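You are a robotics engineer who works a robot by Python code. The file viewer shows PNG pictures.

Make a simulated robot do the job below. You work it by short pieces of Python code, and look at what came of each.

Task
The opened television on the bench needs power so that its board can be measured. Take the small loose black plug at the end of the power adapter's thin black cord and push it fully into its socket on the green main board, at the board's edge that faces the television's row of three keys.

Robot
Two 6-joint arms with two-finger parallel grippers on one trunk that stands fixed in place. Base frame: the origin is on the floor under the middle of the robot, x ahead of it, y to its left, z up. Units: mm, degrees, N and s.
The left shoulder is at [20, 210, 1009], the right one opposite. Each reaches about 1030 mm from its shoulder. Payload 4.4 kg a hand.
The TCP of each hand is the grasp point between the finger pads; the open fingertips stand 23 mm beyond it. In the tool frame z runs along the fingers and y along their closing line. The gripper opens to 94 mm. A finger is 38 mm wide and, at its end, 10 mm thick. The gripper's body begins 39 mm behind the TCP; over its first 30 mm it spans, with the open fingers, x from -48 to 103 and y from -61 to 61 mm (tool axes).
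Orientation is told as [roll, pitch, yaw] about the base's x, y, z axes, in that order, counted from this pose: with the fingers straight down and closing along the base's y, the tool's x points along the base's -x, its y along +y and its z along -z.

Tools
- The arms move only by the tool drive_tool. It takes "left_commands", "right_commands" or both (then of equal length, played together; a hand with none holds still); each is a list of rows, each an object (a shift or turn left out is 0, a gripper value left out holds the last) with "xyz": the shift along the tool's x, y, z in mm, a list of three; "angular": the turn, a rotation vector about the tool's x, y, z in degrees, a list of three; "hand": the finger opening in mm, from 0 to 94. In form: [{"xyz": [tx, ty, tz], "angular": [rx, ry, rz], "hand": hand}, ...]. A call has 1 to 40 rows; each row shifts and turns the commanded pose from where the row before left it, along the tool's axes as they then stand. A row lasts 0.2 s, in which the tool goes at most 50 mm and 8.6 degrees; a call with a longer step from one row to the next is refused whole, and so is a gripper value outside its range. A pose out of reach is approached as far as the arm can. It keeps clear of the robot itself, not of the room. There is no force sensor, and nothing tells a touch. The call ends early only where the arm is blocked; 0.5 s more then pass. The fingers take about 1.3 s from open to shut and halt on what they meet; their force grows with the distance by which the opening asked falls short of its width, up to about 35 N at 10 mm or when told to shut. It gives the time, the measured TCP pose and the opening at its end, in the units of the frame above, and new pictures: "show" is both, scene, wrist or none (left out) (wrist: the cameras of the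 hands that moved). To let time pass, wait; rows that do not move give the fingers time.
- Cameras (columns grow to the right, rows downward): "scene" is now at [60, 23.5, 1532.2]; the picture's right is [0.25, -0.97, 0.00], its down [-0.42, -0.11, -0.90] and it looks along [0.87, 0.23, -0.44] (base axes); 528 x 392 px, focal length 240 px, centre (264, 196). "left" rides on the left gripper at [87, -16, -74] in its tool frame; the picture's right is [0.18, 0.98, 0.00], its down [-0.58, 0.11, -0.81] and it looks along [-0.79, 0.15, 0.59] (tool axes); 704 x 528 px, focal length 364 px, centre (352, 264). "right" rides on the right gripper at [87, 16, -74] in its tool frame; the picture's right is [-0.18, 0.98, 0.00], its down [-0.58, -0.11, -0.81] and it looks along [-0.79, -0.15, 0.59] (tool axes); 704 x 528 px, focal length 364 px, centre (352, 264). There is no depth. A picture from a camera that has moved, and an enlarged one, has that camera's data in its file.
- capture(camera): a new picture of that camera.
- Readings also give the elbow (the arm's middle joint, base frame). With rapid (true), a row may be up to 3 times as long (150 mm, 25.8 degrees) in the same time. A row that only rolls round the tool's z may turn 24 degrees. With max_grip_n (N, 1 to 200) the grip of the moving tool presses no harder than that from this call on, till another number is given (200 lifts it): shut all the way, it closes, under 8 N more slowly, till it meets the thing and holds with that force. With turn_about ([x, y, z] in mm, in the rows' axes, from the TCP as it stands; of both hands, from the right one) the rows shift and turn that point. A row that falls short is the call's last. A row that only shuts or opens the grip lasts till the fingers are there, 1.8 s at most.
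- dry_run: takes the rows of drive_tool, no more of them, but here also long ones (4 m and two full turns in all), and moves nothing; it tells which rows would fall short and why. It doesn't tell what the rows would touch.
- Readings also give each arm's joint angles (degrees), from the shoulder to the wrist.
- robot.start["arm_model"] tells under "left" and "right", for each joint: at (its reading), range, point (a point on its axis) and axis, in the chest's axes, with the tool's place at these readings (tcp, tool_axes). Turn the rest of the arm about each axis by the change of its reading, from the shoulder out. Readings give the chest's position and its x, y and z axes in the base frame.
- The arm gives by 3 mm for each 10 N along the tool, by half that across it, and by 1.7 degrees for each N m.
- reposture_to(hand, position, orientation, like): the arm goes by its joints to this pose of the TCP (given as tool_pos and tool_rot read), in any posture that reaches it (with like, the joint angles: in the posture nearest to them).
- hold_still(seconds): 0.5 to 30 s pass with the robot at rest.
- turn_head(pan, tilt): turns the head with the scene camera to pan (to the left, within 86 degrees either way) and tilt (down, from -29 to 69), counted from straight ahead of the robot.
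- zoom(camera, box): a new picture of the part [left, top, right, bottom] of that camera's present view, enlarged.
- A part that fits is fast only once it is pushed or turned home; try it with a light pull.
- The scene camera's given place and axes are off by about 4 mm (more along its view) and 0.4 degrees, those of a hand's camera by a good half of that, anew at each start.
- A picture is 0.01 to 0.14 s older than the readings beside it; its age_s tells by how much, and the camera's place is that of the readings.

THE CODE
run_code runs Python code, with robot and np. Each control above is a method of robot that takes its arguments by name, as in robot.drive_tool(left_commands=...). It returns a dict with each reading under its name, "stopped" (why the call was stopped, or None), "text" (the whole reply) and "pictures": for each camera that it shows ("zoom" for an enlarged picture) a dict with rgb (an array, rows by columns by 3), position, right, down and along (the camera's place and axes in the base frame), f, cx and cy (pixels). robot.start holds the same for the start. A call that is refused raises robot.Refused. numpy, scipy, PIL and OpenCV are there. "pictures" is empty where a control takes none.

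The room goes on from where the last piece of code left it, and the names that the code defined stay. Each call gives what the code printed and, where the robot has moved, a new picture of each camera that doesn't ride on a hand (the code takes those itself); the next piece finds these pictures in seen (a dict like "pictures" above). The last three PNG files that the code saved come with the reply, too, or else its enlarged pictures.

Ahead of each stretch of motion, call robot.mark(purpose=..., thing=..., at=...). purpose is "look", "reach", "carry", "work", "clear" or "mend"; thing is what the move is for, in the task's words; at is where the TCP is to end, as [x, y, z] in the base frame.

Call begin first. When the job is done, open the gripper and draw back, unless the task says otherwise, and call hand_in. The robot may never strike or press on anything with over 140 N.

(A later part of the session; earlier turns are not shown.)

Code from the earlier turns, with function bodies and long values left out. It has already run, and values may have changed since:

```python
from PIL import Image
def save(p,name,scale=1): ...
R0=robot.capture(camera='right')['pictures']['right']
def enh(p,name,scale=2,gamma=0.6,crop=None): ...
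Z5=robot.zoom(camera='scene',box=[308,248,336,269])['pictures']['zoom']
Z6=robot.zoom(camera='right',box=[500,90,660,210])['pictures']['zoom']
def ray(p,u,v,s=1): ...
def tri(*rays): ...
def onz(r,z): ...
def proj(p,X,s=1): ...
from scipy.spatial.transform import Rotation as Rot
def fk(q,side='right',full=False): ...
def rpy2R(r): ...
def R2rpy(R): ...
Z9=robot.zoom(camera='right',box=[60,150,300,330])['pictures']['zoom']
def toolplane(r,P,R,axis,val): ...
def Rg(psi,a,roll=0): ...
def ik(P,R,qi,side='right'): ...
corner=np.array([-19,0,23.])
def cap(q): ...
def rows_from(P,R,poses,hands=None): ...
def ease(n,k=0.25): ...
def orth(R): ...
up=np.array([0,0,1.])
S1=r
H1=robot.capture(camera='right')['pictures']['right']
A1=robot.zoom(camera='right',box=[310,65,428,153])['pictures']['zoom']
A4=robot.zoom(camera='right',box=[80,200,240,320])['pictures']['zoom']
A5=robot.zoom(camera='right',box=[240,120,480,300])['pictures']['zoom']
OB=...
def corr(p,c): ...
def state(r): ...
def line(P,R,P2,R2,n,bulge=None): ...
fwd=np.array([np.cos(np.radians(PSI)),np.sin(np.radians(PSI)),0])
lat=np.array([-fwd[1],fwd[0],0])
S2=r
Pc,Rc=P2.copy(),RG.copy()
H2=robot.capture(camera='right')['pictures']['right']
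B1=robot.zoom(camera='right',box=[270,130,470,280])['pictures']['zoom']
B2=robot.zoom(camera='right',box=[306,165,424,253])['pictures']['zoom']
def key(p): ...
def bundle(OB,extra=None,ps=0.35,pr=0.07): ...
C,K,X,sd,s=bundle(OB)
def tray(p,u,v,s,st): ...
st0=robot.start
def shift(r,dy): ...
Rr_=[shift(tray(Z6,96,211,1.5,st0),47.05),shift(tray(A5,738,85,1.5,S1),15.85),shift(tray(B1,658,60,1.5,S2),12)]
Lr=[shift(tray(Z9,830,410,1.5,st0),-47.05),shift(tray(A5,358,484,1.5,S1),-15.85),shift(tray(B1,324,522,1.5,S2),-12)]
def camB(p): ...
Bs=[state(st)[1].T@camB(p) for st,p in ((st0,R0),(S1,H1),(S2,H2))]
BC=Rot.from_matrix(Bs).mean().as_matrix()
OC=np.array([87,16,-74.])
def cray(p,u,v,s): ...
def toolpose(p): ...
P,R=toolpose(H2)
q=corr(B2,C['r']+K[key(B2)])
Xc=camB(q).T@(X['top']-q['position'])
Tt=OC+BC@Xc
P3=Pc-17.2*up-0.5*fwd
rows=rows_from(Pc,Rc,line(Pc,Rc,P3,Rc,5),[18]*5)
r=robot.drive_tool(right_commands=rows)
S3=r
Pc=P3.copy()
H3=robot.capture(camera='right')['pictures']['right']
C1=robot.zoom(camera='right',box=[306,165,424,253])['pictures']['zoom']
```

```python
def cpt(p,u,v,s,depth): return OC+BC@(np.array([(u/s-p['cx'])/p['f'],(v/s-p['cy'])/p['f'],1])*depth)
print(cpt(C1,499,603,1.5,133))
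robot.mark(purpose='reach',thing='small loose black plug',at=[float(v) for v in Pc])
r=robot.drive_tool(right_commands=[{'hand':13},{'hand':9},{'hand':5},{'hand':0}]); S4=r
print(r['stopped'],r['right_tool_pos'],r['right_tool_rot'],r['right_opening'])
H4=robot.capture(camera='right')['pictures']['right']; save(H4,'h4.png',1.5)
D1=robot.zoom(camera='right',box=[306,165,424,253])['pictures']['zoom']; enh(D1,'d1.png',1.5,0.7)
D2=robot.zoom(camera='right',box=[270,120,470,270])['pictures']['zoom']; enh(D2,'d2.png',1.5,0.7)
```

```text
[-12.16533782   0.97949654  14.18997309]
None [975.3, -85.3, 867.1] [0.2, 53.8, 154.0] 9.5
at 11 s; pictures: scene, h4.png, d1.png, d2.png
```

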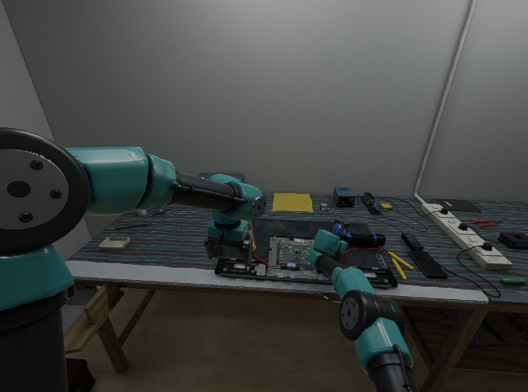

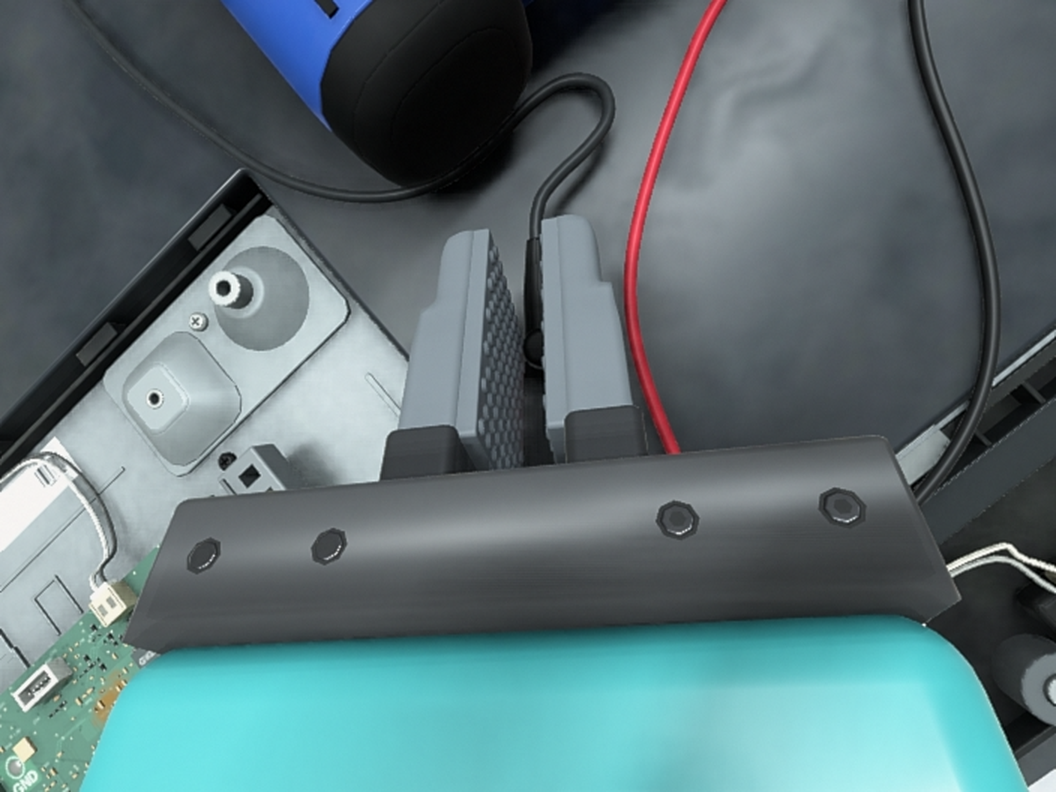

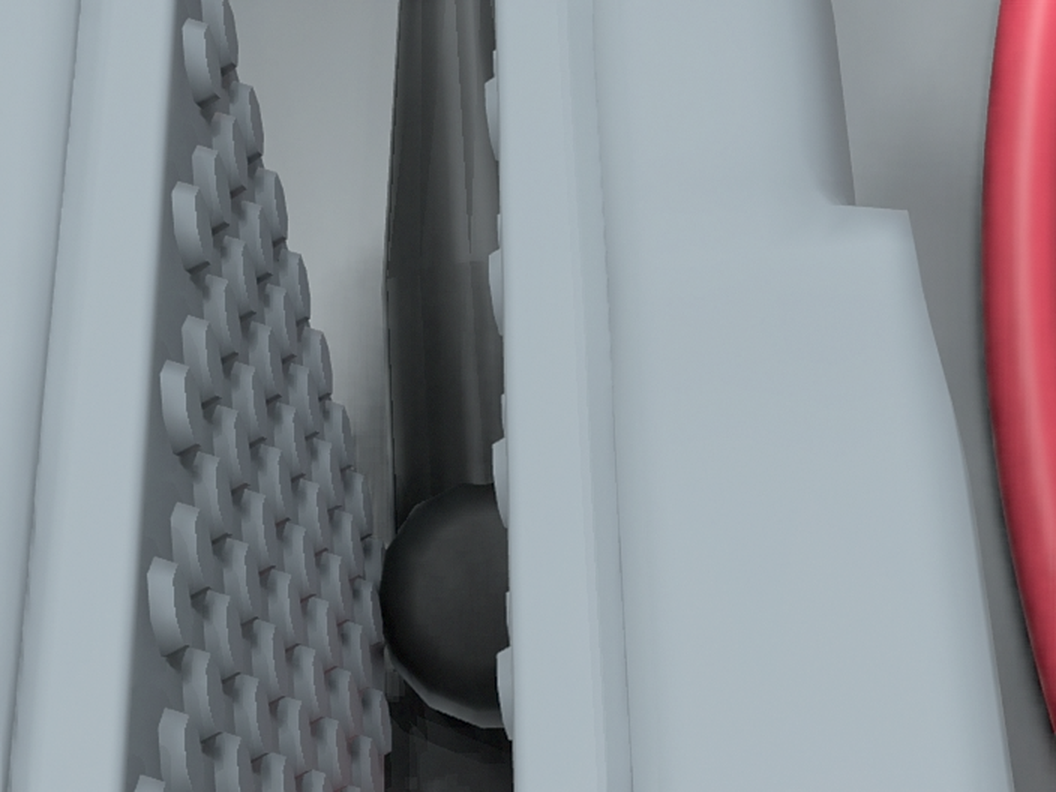

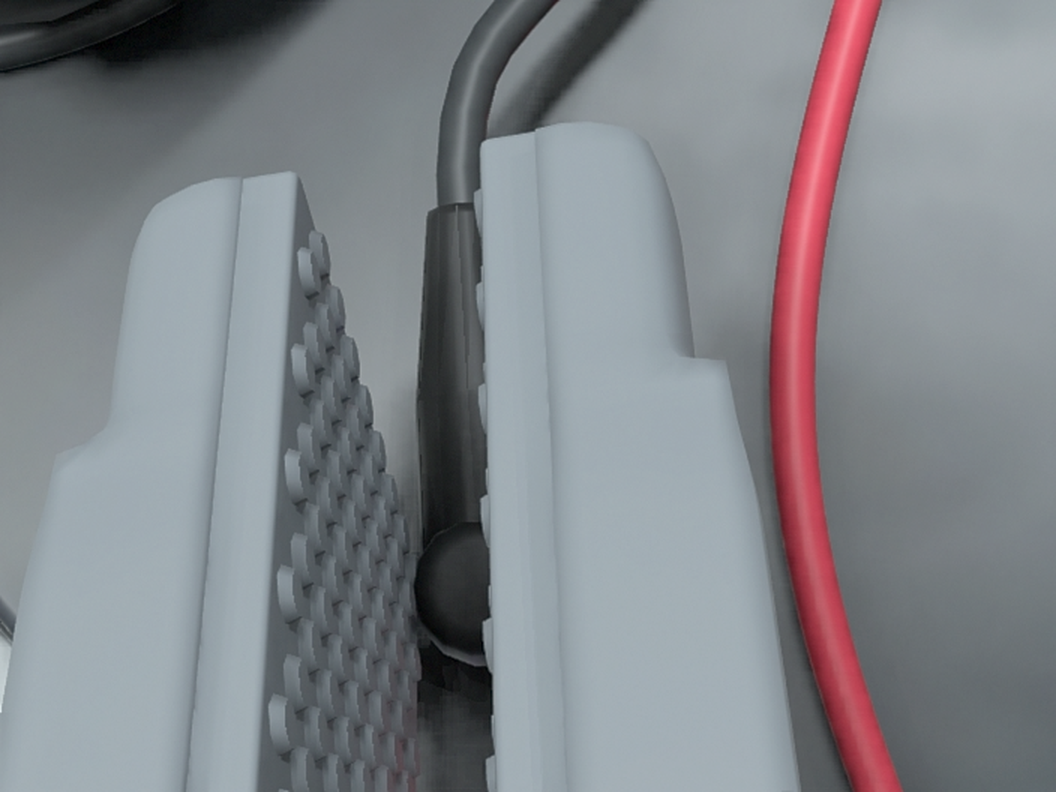

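```python
sock=X['socket'].copy(); top=X['top'].copy()
Pg=Pc.copy()                       # commanded pose at the grasp
goal=sock+10*fwd-44*lat; d=goal-top; d[2]=0
P5=Pg+d+26*up
Pfin=Pg+(sock+11*up-top)
for Pq in (P5,Pfin):
    q,e=ik(Pq,Rc,S3['right_joint angles']); print(Pq.round(1),q,e,cap(q))
n=12; t=np.r_[1:n+1]/n
sm=lambda x:np.clip(x,0,1)**2*(3-2*np.clip(x,0,1))
poses=[(Pg+up*26*sm(ti/0.5)+d*sm((ti-0.15)/0.85),Rc) for ti in t]
rows=rows_from(Pc,Rc,poses)
print(robot.dry_run(right_commands=rows)['text'])
robot.mark(purpose='carry',thing='small loose black plug',at=[float(v) for v in P5])
r=robot.drive_tool(right_commands=rows); S5=r; Pc=P5.copy()
print(r['stopped'],r['right_tool_pos'],r['right_tool_rot'],r['right_opening'],r['right_joint angles'])
H5=robot.capture(camera='right')['pictures']['right']; save(H5,'h5.png',1.5)
E1=robot.zoom(camera='right',box=[306,165,424,253])['pictures']['zoom']; enh(E1,'e1.png',1.5,0.7)
u,v=proj(H5,sock); print(u,v)
E2=robot.zoom(camera='right',box=[int(u-70),int(v-50),int(u+48),int(v+38)])['pictures']['zoom']; enh(E2,'e2.png',1.5,0.7)
```

```text
[887.1 -54.7 891. ] [ -13.8   68.1    0.    73.6 -105.2   45.9  -61.4] 0.0 (array([681., -15., 914.]), array([ 457., -156., 1173.]))
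[897.4 -10.8 869. ] [ -16.4   74.     0.    65.9 -101.1   47.   -64.4] 0.0 (array([692.,  34., 889.]), array([ 463., -118., 1137.]))
every row is in reach
None [887.0, -55.6, 891.7] [0.3, 53.8, 154.0] 9.5 [-13.8, 68.2, 0.0, 73.4, -104.7, 45.9, -61.9]
279.05105014118726 271.6729037851313
at 14 s; pictures: scene, h5.png, e1.png, e2.png
```

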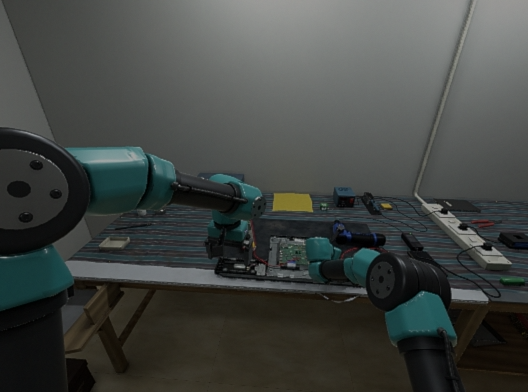

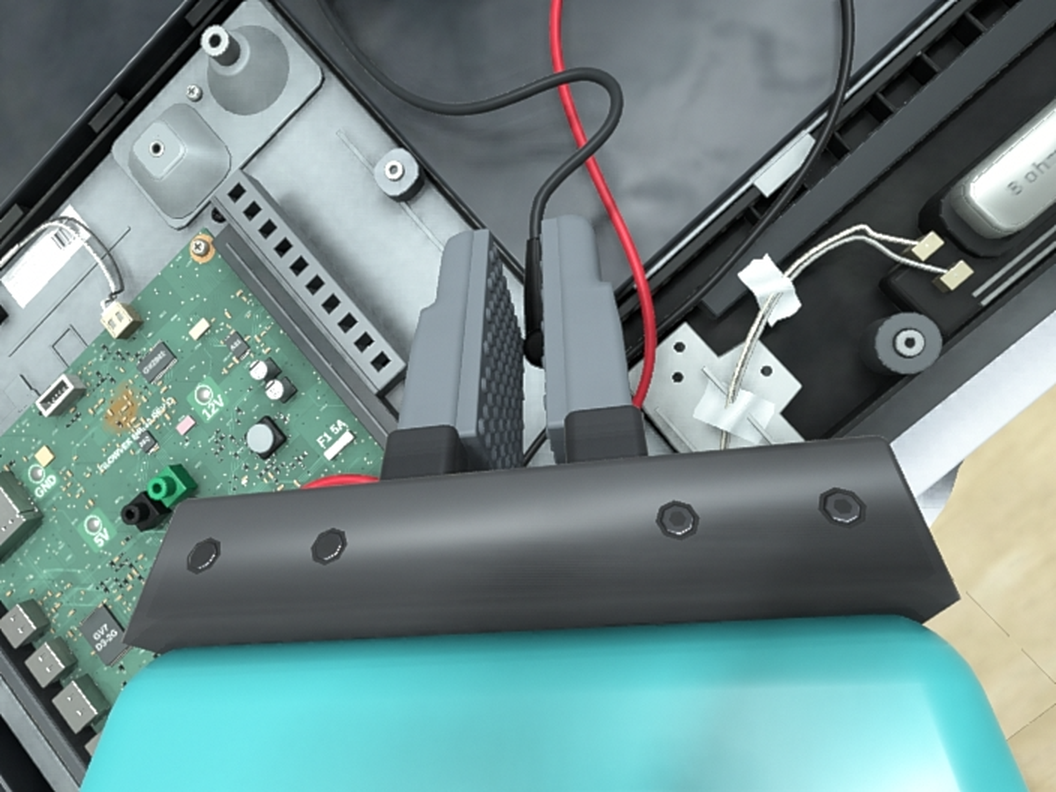

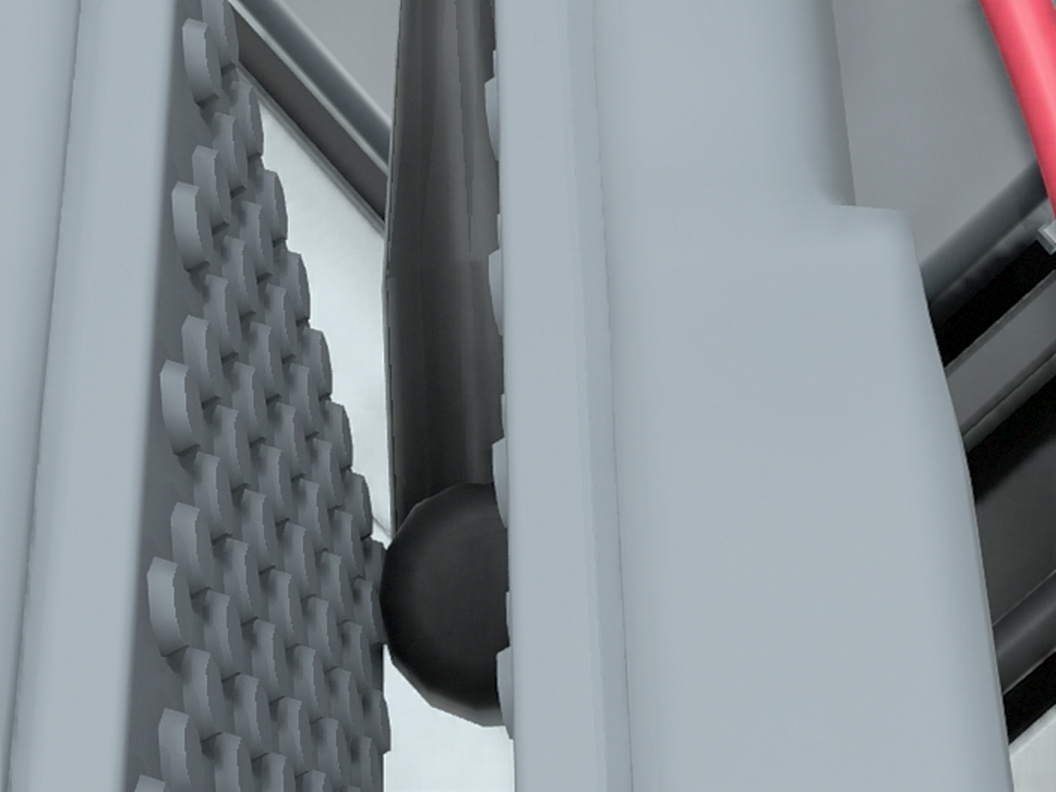

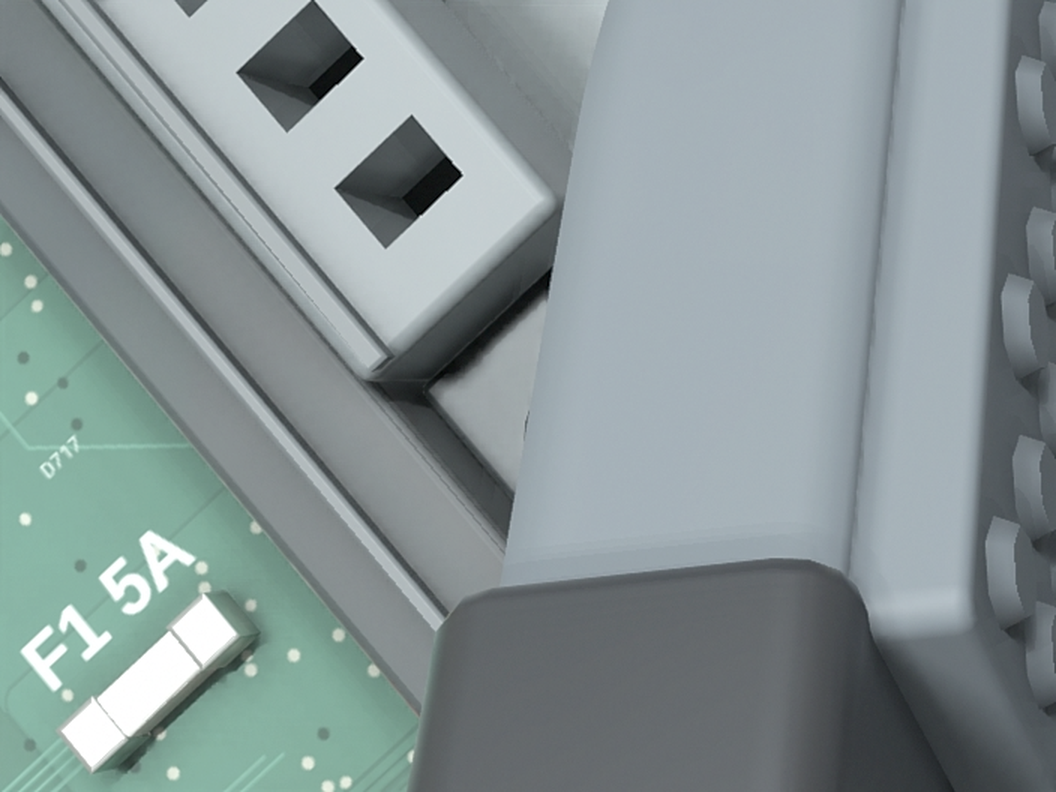

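```python
E3=robot.zoom(camera='right',box=[70,150,230,270])['pictures']['zoom']; enh(E3,'e3.png',1.5,0.9)
E4=robot.zoom(camera='right',box=[90,10,290,160])['pictures']['zoom']; enh(E4,'e4.png',1.5,0.9)
enh(Z6,'z6c.png',4,0.6,crop=(230,170,470,350))
```

```text
at 14 s; pictures: e3.png, e4.png, z6c.png
```

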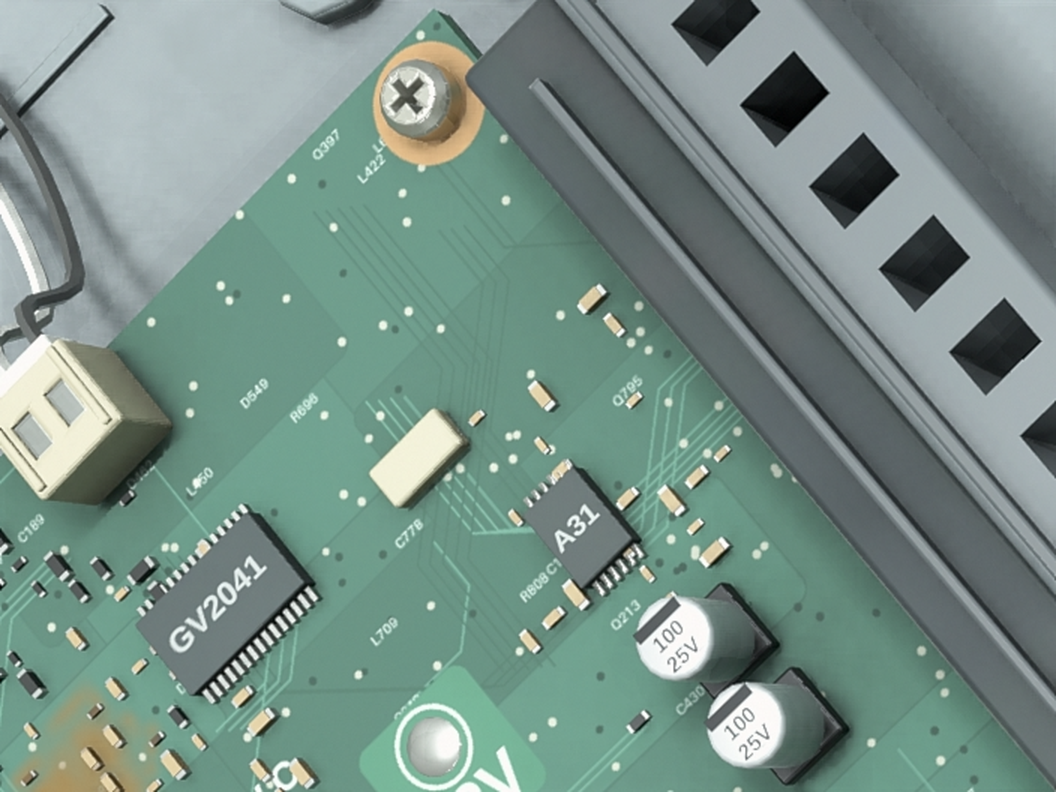

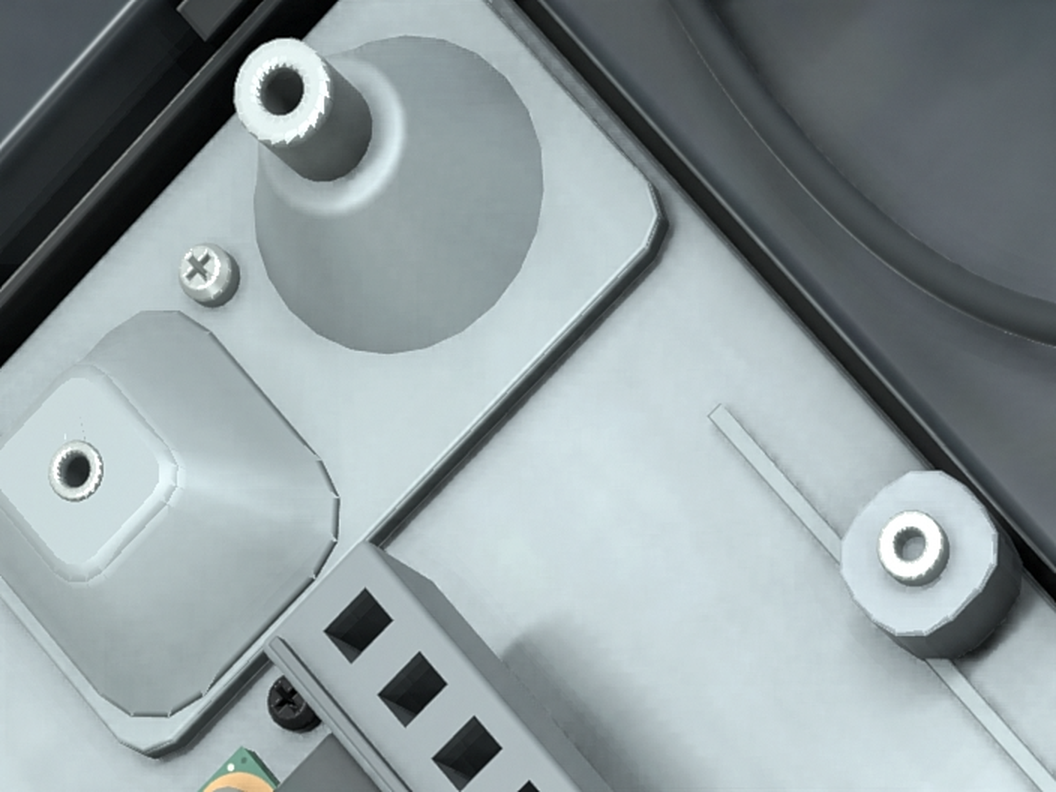

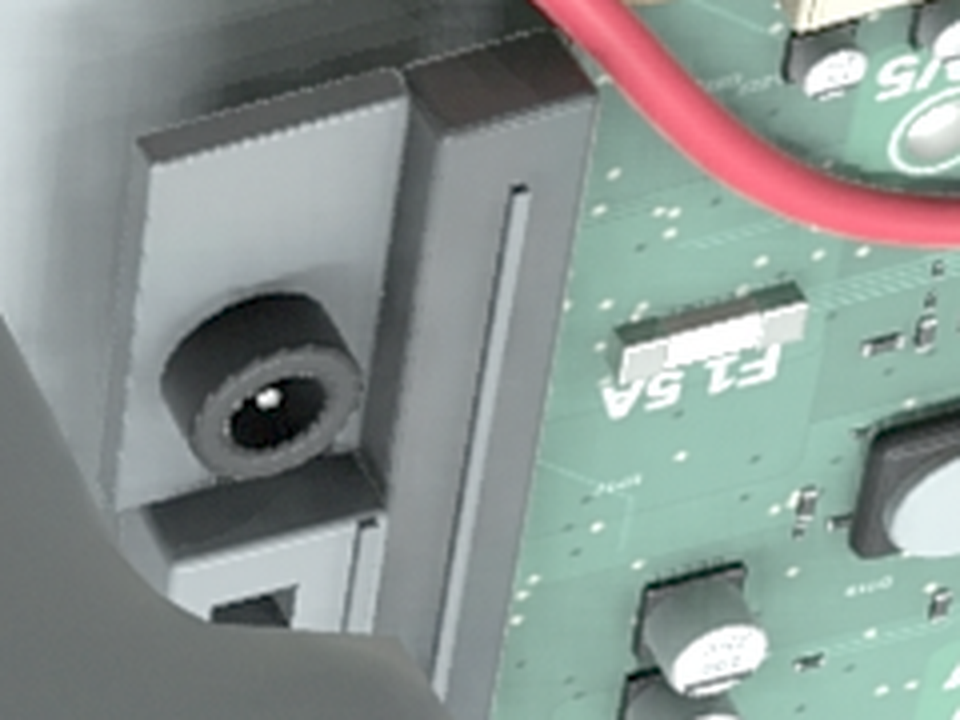

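```python
z6=lambda u,v:('r',Z6,230+u/4,170+v/4,1)
OB['socket']=[('s',Z5,490,403,2),z6(276,411.5)]
OB['pin']=[('s',Z5,490,417,2),z6(268,398)]
OB['bridge']=[('s',Z5,428,338,2),z6(368,526),('r',E2,381,357,1.5)]
OB['fuse']=[('s',Z5,238,380,2),z6(714,340),('r',E2,148,680,1.5)]
OB['bcorner']=[('s',Z5,519,348,2),z6(172,566),('r',E2,548,203,1.5)]
OB['h1a']=[('s',Z5,456,320,2),z6(298,583),('r',E2,386,248,1.5)]
OB['h1b']=[('s',Z5,496,320,2),z6(213,604),('r',E2,463,175,1.5)]
OB['cap']=[('s',Z5,199,221,2),z6(720,660),('r',E3,748,724,1.5)]
OB['12V'].append(('r',E3,433,746,1.5));OB['xtal'].append(('r',E3,416,456,1.5));OB['A31'].append(('r',E3,576,527,1.5));OB['GV'].append(('r',E3,218,603,1.5));OB['bscrew'].append(('r',E3,406,96,1.5));OB['conn'].append(('r',E3,48,417,1.5))
OB['standoff'].append(('r',E4,281,91,1.5));OB['screw2'].append(('r',E4,198,268,1.5));OB['nut'].append(('r',E4,75,469,1.5));OB['boss'].append(('r',E4,909,545,1.5));OB['ridge'].append(('r',E4,319,461,1.5));OB['plcorner'].append(('r',E4,657,222,1.5))
OB['via1']=[('r',A4,540,187,1.5),('r',E3,239,215,1.5)];OB['via2']=[('r',A4,785,208,1.5),('r',E3,506,201,1.5)];OB['via3']=[('r',A4,625,314,1.5),('r',E3,342,342,1.5)]
C,K,X,sd,s=bundle(OB,ps=0.4,pr=0.08)
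print({k:v.round(2) for k,v in C.items()},np.sqrt(np.mean(s.fun**2)));print({tuple(map(int,k)):v.round(2) for k,v in K.items()})
for k,v in X.items(): print(k,v.round(1),sd[k].round(1))
q=corr(E2,C['r']+K[key(E2)]); print(proj(q,X['socket'],1.5))
enh(Z5,'z5c.png',6,0.6,crop=(180,140,320,260))
```

```text
{'s': array([ 1.03,  0.73,  3.73, -0.02,  0.13, -0.24]), 'r': array([-0.68, -0.37, -0.5 ,  0.03,  0.01,  0.09]), 'l': array([ 0.55,  0.72,  0.28, -0.08,  0.11, -0.05])} 0.5474211569171233
{(458, 229, 1179): array([ 0.04,  0.05,  0.01, -0.02,  0.03, -0.01]), (567, -230, 1232): array([-0.04, -0.06,  0.04,  0.01, -0.01, -0.01]), (874, -66, 1006): array([ 0.06,  0.24, -0.49,  0.  , -0.  , -0.04]), (920, -78, 1032): array([ 0.21,  0.2 ,  0.27, -0.01,  0.05, -0.02]), (962, -96, 997): array([-0.28, -0.4 ,  0.16, -0.  , -0.04,  0.09])}
12V [950.5  55.3 830.4] [1.1 0.7 1.8]
xtal [970.6  43.2 831.5] [1.1 0.7 1.8]
A31 [957.9  34.1 831.9] [1.1 0.7 1.8]
GV [970.2  64.6 831.6] [1.1 0.7 1.8]
conn [988.9  66.  836.1] [1.2 0.8 1.8]
usb [980.4 102.5 835. ] [1.2 0.8 1.8]
bscrew [994.8  27.6 832.5] [1.2 0.7 1.8]
socket [902.9 -13.1 839.5] [1.2 0.7 1.9]
screw [873.7   7.9 832.5] [1.2 0.7 1.9]
ind [924.3  42.  835.1] [1.3 0.8 1.9]
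plate [885.4 -23.9 831.4] [1.2 0.7 1.9]
pad [893.4  31.9 830.7] [1.2 0.8 1.9]
top [981.  -86.9 846.1] [1.  0.5 1.8]
tail [1005.7 -100.3  841.5] [1.1 0.5 1.8]
boss [978.7 -45.1 826.4] [1.1 0.6 1.8]
standoff [1047.7  -18.   836.4] [1.2 0.7 1.8]
screw2 [1053.3    4.3  821.2] [1.2 0.7 1.8]
key1 [ 945.2 -267.7  832.7] [2.4 0.6 2.7]
keypl [ 927.6 -262.1  831. ] [2.2 0.5 2.6]
dscrew [1075.5 -182.8  875. ] [2.3 0.7 2.2]
gj [927.2  80.  841.5] [1.1 0.8 1.8]
bj [925.4  93.8 841.2] [1.1 0.8 1.8]
kink [993.5 -93.7 845.2] [1.1 0.5 2. ]
tailtop [1005.5 -100.1  843.7] [1.1 0.5 2. ]
nut [1036.2   23.6  829.8] [1.2 0.7 1.8]
plcorner [1028.2  -40.   818.1] [1.2 0.6 1.8]
ridge [1029.5    4.7  819. ] [1.2 0.7 1.8]
ridge2 [1048.3    7.4  819.9] [1.3 0.8 2. ]
pin [902.8 -13.2 837.8] [1.2 0.7 1.9]
bridge [914.1  -4.2 840.2] [1.  0.6 1.8]
fuse [907.9  20.2 832.7] [1.  0.6 1.8]
bcorner [916.3 -16.4 839.1] [1.  0.6 1.8]
h1a [918.9  -7.6 840. ] [1.  0.6 1.8]
h1b [919.9 -13.3 839.9] [1.  0.6 1.8]
cap [934.8  27.4 837.1] [1.1 0.7 1.8]
via1 [996.7  46.6 830.4] [1.2 0.8 1.9]
via2 [984.2  26.1 830.3] [1.2 0.7 1.9]
via3 [982.7  44.4 830.4] [1.2 0.8 1.9]
[625.57636079 444.87884604]
at 14 s; pictures: z5c.png
```

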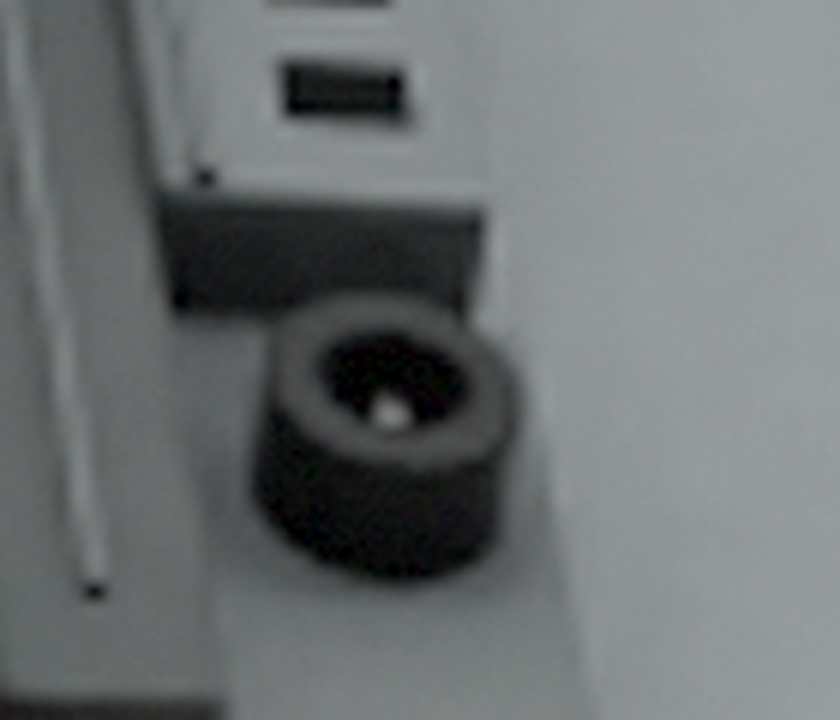

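```python
OB['socket']=[('s',Z5,491.7,407,2),z6(276,411.5)]
C,K,X,sd,s=bundle(OB,ps=0.4,pr=0.08); sock=X['socket']; print(sock.round(2),X['pin'].round(2))
q=corr(E1,C['r']+K[key(E1)]); print(proj(corr(E2,C['r']+K[key(E2)]),sock,1.5))
# plug's top in the camera frame, from the grasp
depth=(X['top']-corr(H2,C['r']+K[key(H2)])['position'])@H2['along']-17.4*0.99; print('depth of top',depth)
dz=-5
pt=onz(ray(q,452,850,1.5),sock[2]-dz)
d=sock-pt; d[2]=dz; print('shift',d,d@fwd,d@lat)
topnow=q['position']+camB(q)@(np.array([(503/1.5-E1['cx'])/E1['f'],(605/1.5-E1['cy'])/E1['f'],1])*(depth+1.3))+1.3*up
print('plug top now',topnow.round(1),'after',(topnow+d).round(1))
P6=Pc+d
robot.mark(purpose='carry',thing='small loose black plug',at=[float(v) for v in P6])
r=robot.drive_tool(right_commands=rows_from(Pc,Rc,line(Pc,Rc,P6,Rc,6,[0,0,1.5]))); S6=r; Pc=P6.copy()
print(r['stopped'],r['right_tool_pos'],r['right_tool_rot'],r['right_opening'],Pc.round(1))
H6=robot.capture(camera='right')['pictures']['right']; save(H6,'h6.png',1.5)
F1=robot.zoom(camera='right',box=[306,205,424,293])['pictures']['zoom']; enh(F1,'f1.png',1.5,0.6)
print(proj(corr(F1,C['r']),sock,1.5),toolpose(H6)[0].round(1),R2rpy(toolpose(H6)[1]).round(2))
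```

```text
[902.71 -13.2  839.55] [902.83 -13.15 837.81]
[629.28092756 447.02940451]
depth of top 134.75802805070566
shift [16.00977954 34.79963819 -5.        ] -0.8656627696765167 38.2959330323503
plug top now [892.1 -58.2 872.9] after [908.1 -23.4 867.9]
None [902.6, -20.3, 887.3] [0.3, 53.9, 154.1] 9.5 [903.1 -19.9 886. ]
[464.18231024 445.64625649] [902.  -19.3 888.1] [  0.42  53.81 154.23]
at 15 s; pictures: scene, h6.png, f1.png
```

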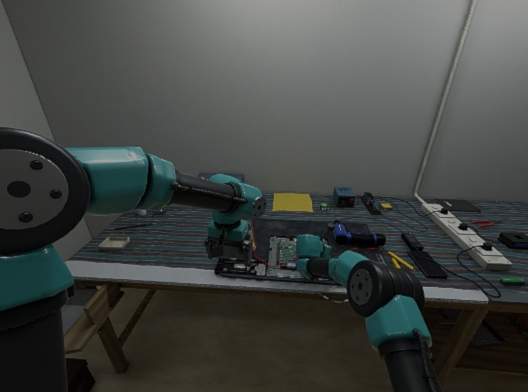

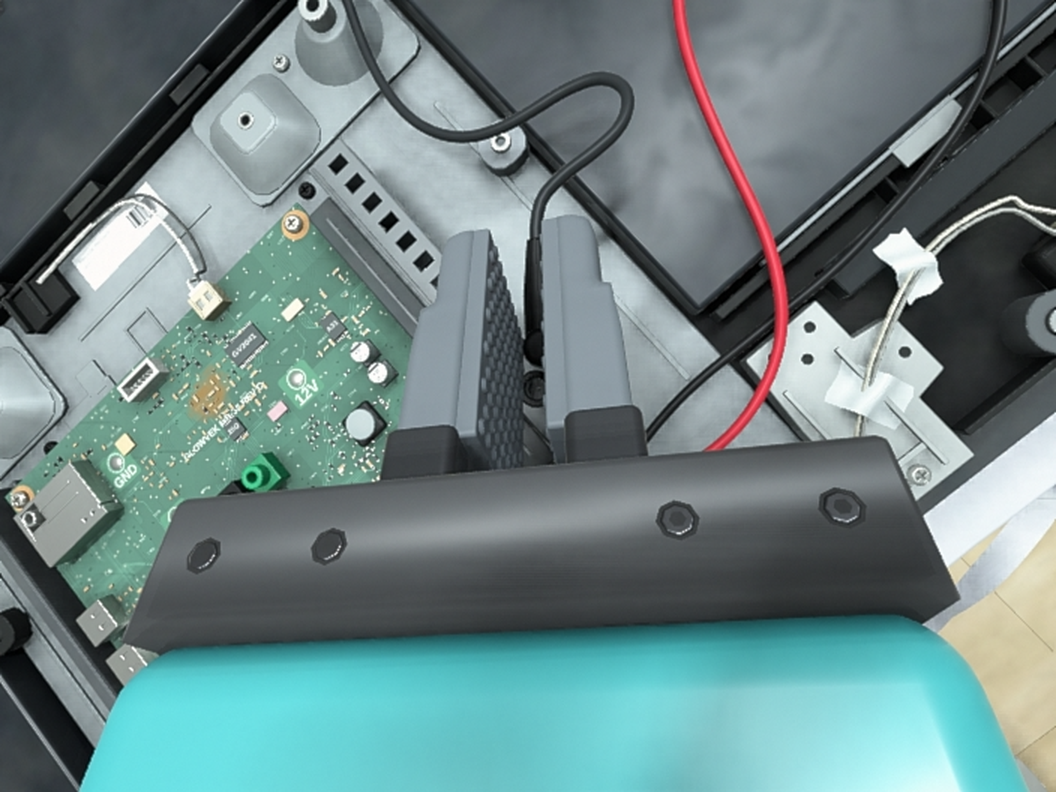

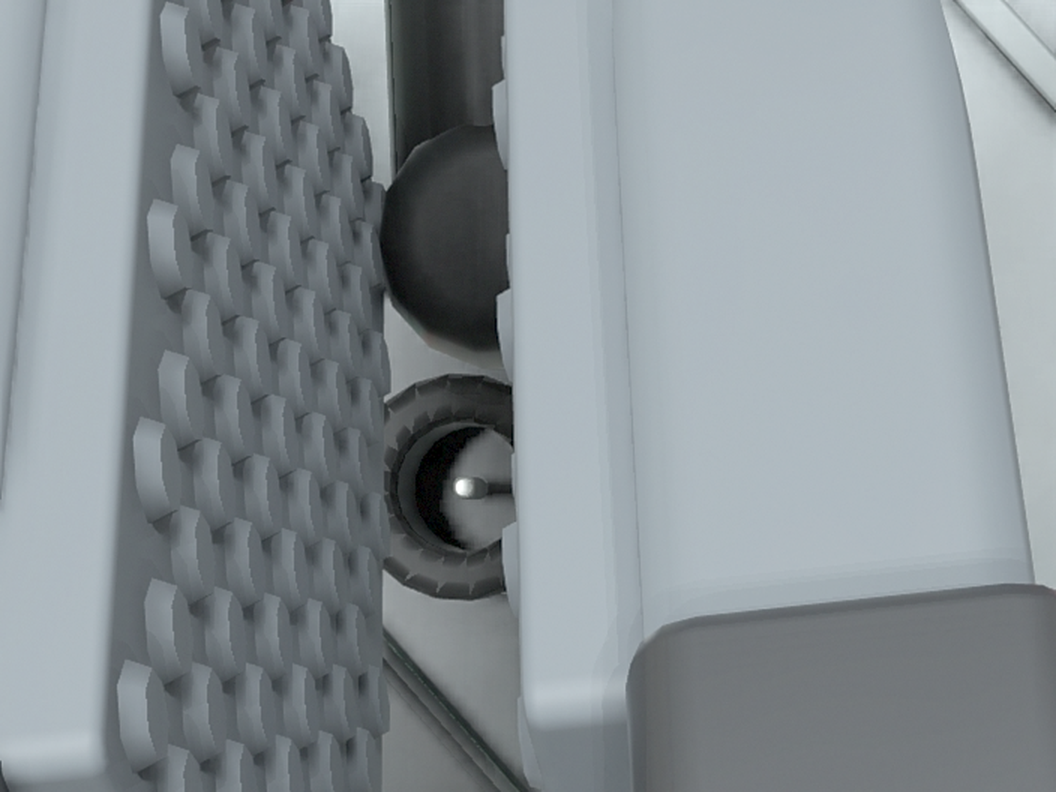

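```python
def crop(p,box,sc,lo,hi):
    a=p['rgb'].astype(float).mean(2)[box[1]:box[3],box[0]:box[2]]
    a=np.clip((a-lo)/(hi-lo),0,1)**0.7*255
    return Image.fromarray(a.astype(np.uint8)).resize(((box[2]-box[0])*sc,(box[3]-box[1])*sc),Image.BICUBIC)
crop(C1,(230,300,440,510),4,0,100).save('c1c.png')
crop(B2,(260,320,470,530),4,0,110).save('b2c.png')
crop(A1,(250,320,460,530),4,0,110).save('a1c.png')
for nm,uv in (('Lc',(295,172)),('Rc',(482,142))): 
    o,d=cray(D2,*uv,1.5); print(nm,(o+d*(22.8-o[2])/d[2]).round(2))
for nm,uv in (('Ls',(242,178)),('Rs',(535,129))): 
    o,d=cray(D2,*uv,1.5); print(nm,(o+d*(22.4-o[2])/d[2]).round(2))
for dd in (133,136,139,142): print(dd,cpt(E1,503,605,1.5,dd).round(2))
```

```text
Lc [17.73 -5.44 22.8 ]
Rc [17.75  5.92 22.8 ]
Ls [18.19 -8.58 22.4 ]
Rs [18.34  9.16 22.4 ]
133 [-12.24   1.13  14.12]
136 [-14.48   0.8   16.11]
139 [-16.72   0.46  18.1 ]
142 [-18.96   0.12  20.09]
at 15 s; pictures: c1c.png, b2c.png, a1c.png
```

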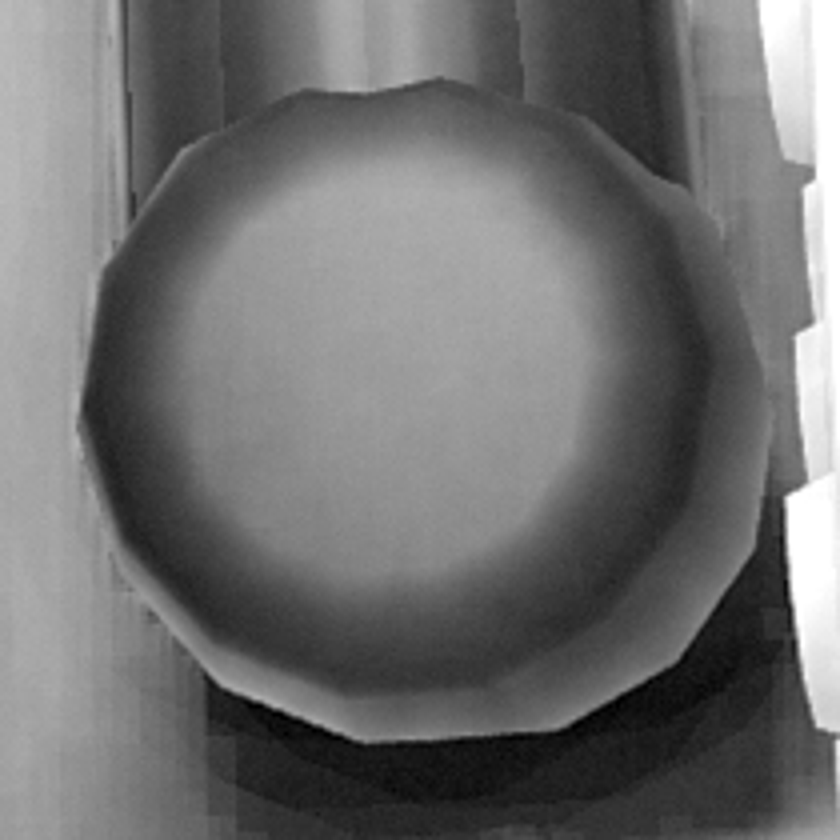

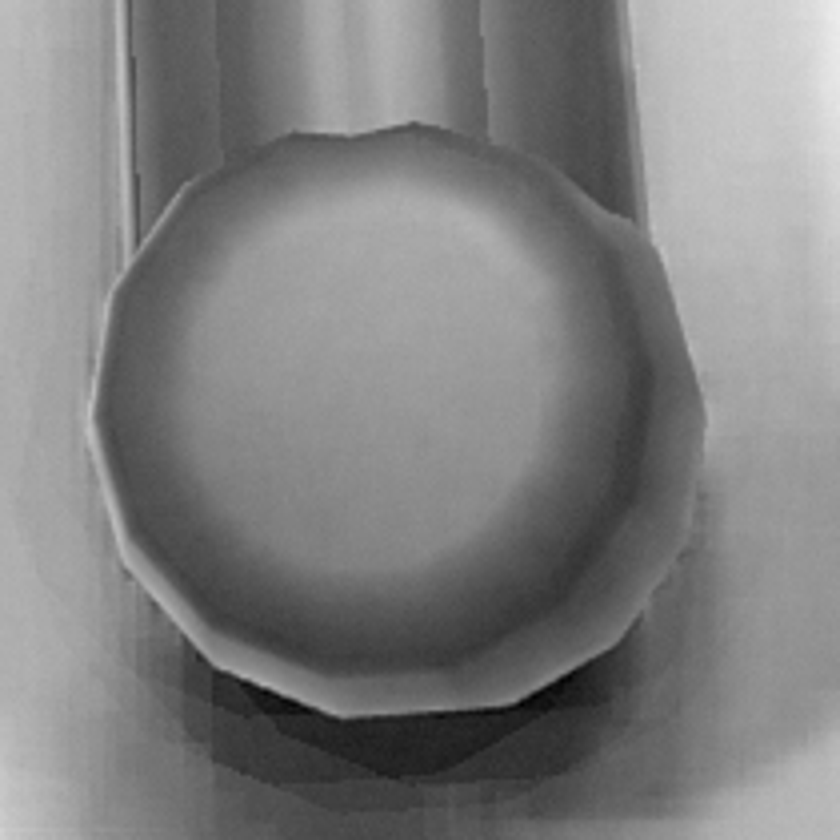

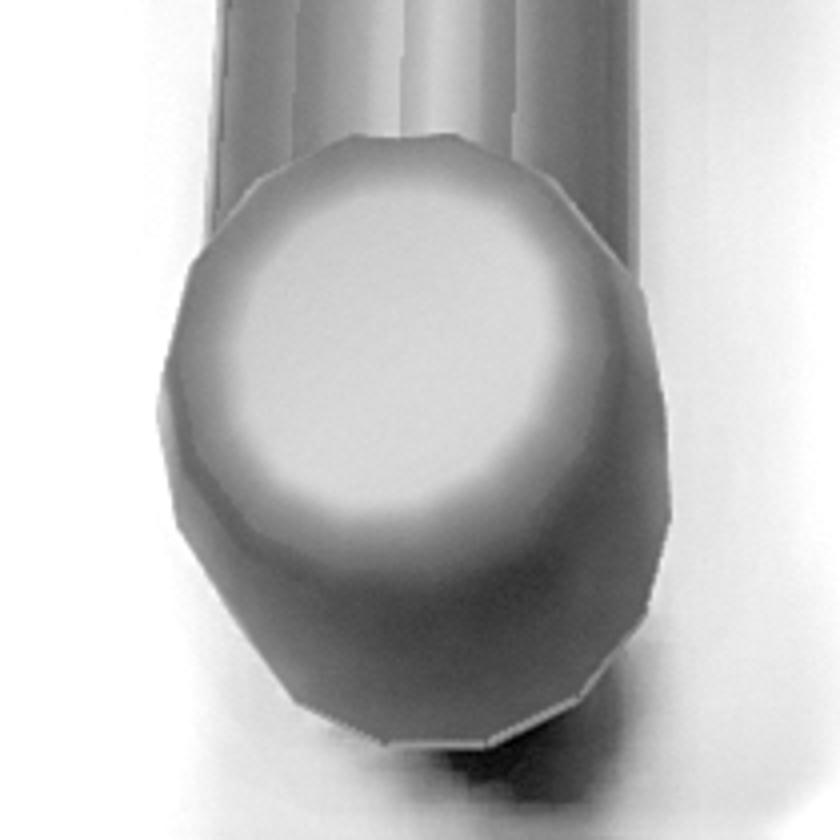

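```python
F2=robot.zoom(camera='right',box=[110,120,310,270])['pictures']['zoom']
F3=robot.zoom(camera='right',box=[480,130,680,280])['pictures']['zoom']
Bw=Rot.from_matrix([camB(p) for p in (H3,H4,H5,H6)]).mean().as_matrix()@Rot.from_rotvec(C['r'][3:],degrees=True).as_matrix()
def cdir(p,u,v,s=1.5): return Bw@np.array([(u/s-p['cx'])/p['f'],(v/s-p['cy'])/p['f'],1])
Xp=cdir(F1,498,239)*137.8
ds=cdir(F1,464,487); Xs=ds*(Xp[2]-24.8)/ds[2]
d=Xs-Xp; print(Xp.round(2),Xs.round(2),d.round(2),d@fwd,d@lat)
d[2]=-3
P7=Pc+d
robot.mark(purpose='carry',thing='small loose black plug',at=[float(v) for v in P7])
r=robot.drive_tool(right_commands=rows_from(Pc,Rc,line(Pc,Rc,P7,Rc,4,[0,0,0.7]))); S7=r; Pc=P7.copy()
print(r['stopped'],r['right_tool_pos'],r['right_tool_rot'],r['right_opening'],Pc.round(1))
H7=robot.capture(camera='right')['pictures']['right']; save(H7,'h7.png',1.5)
G1=robot.zoom(camera='right',box=[306,205,424,293])['pictures']['zoom']; enh(G1,'g1.png',1.5,0.6)
G2=robot.zoom(camera='right',box=[110,120,310,270])['pictures']['zoom']
G3=robot.zoom(camera='right',box=[480,130,680,280])['pictures']['zoom']
im=Image.fromarray(np.hstack([np.vstack([F2['rgb'],G2['rgb']]),np.vstack([F3['rgb'],G3['rgb']])]));im.save('cmp.png')
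```

```text
[  18.56    7.76 -136.93] [  12.4    17.26 -161.73] [ -6.16   9.49 -24.8 ] -9.69392815317851 5.832992325716393
None [896.7, -11.8, 882.5] [0.3, 53.9, 154.1] 9.5 [897.  -10.4 883. ]
at 17 s; pictures: scene, h7.png, g1.png, cmp.png
```

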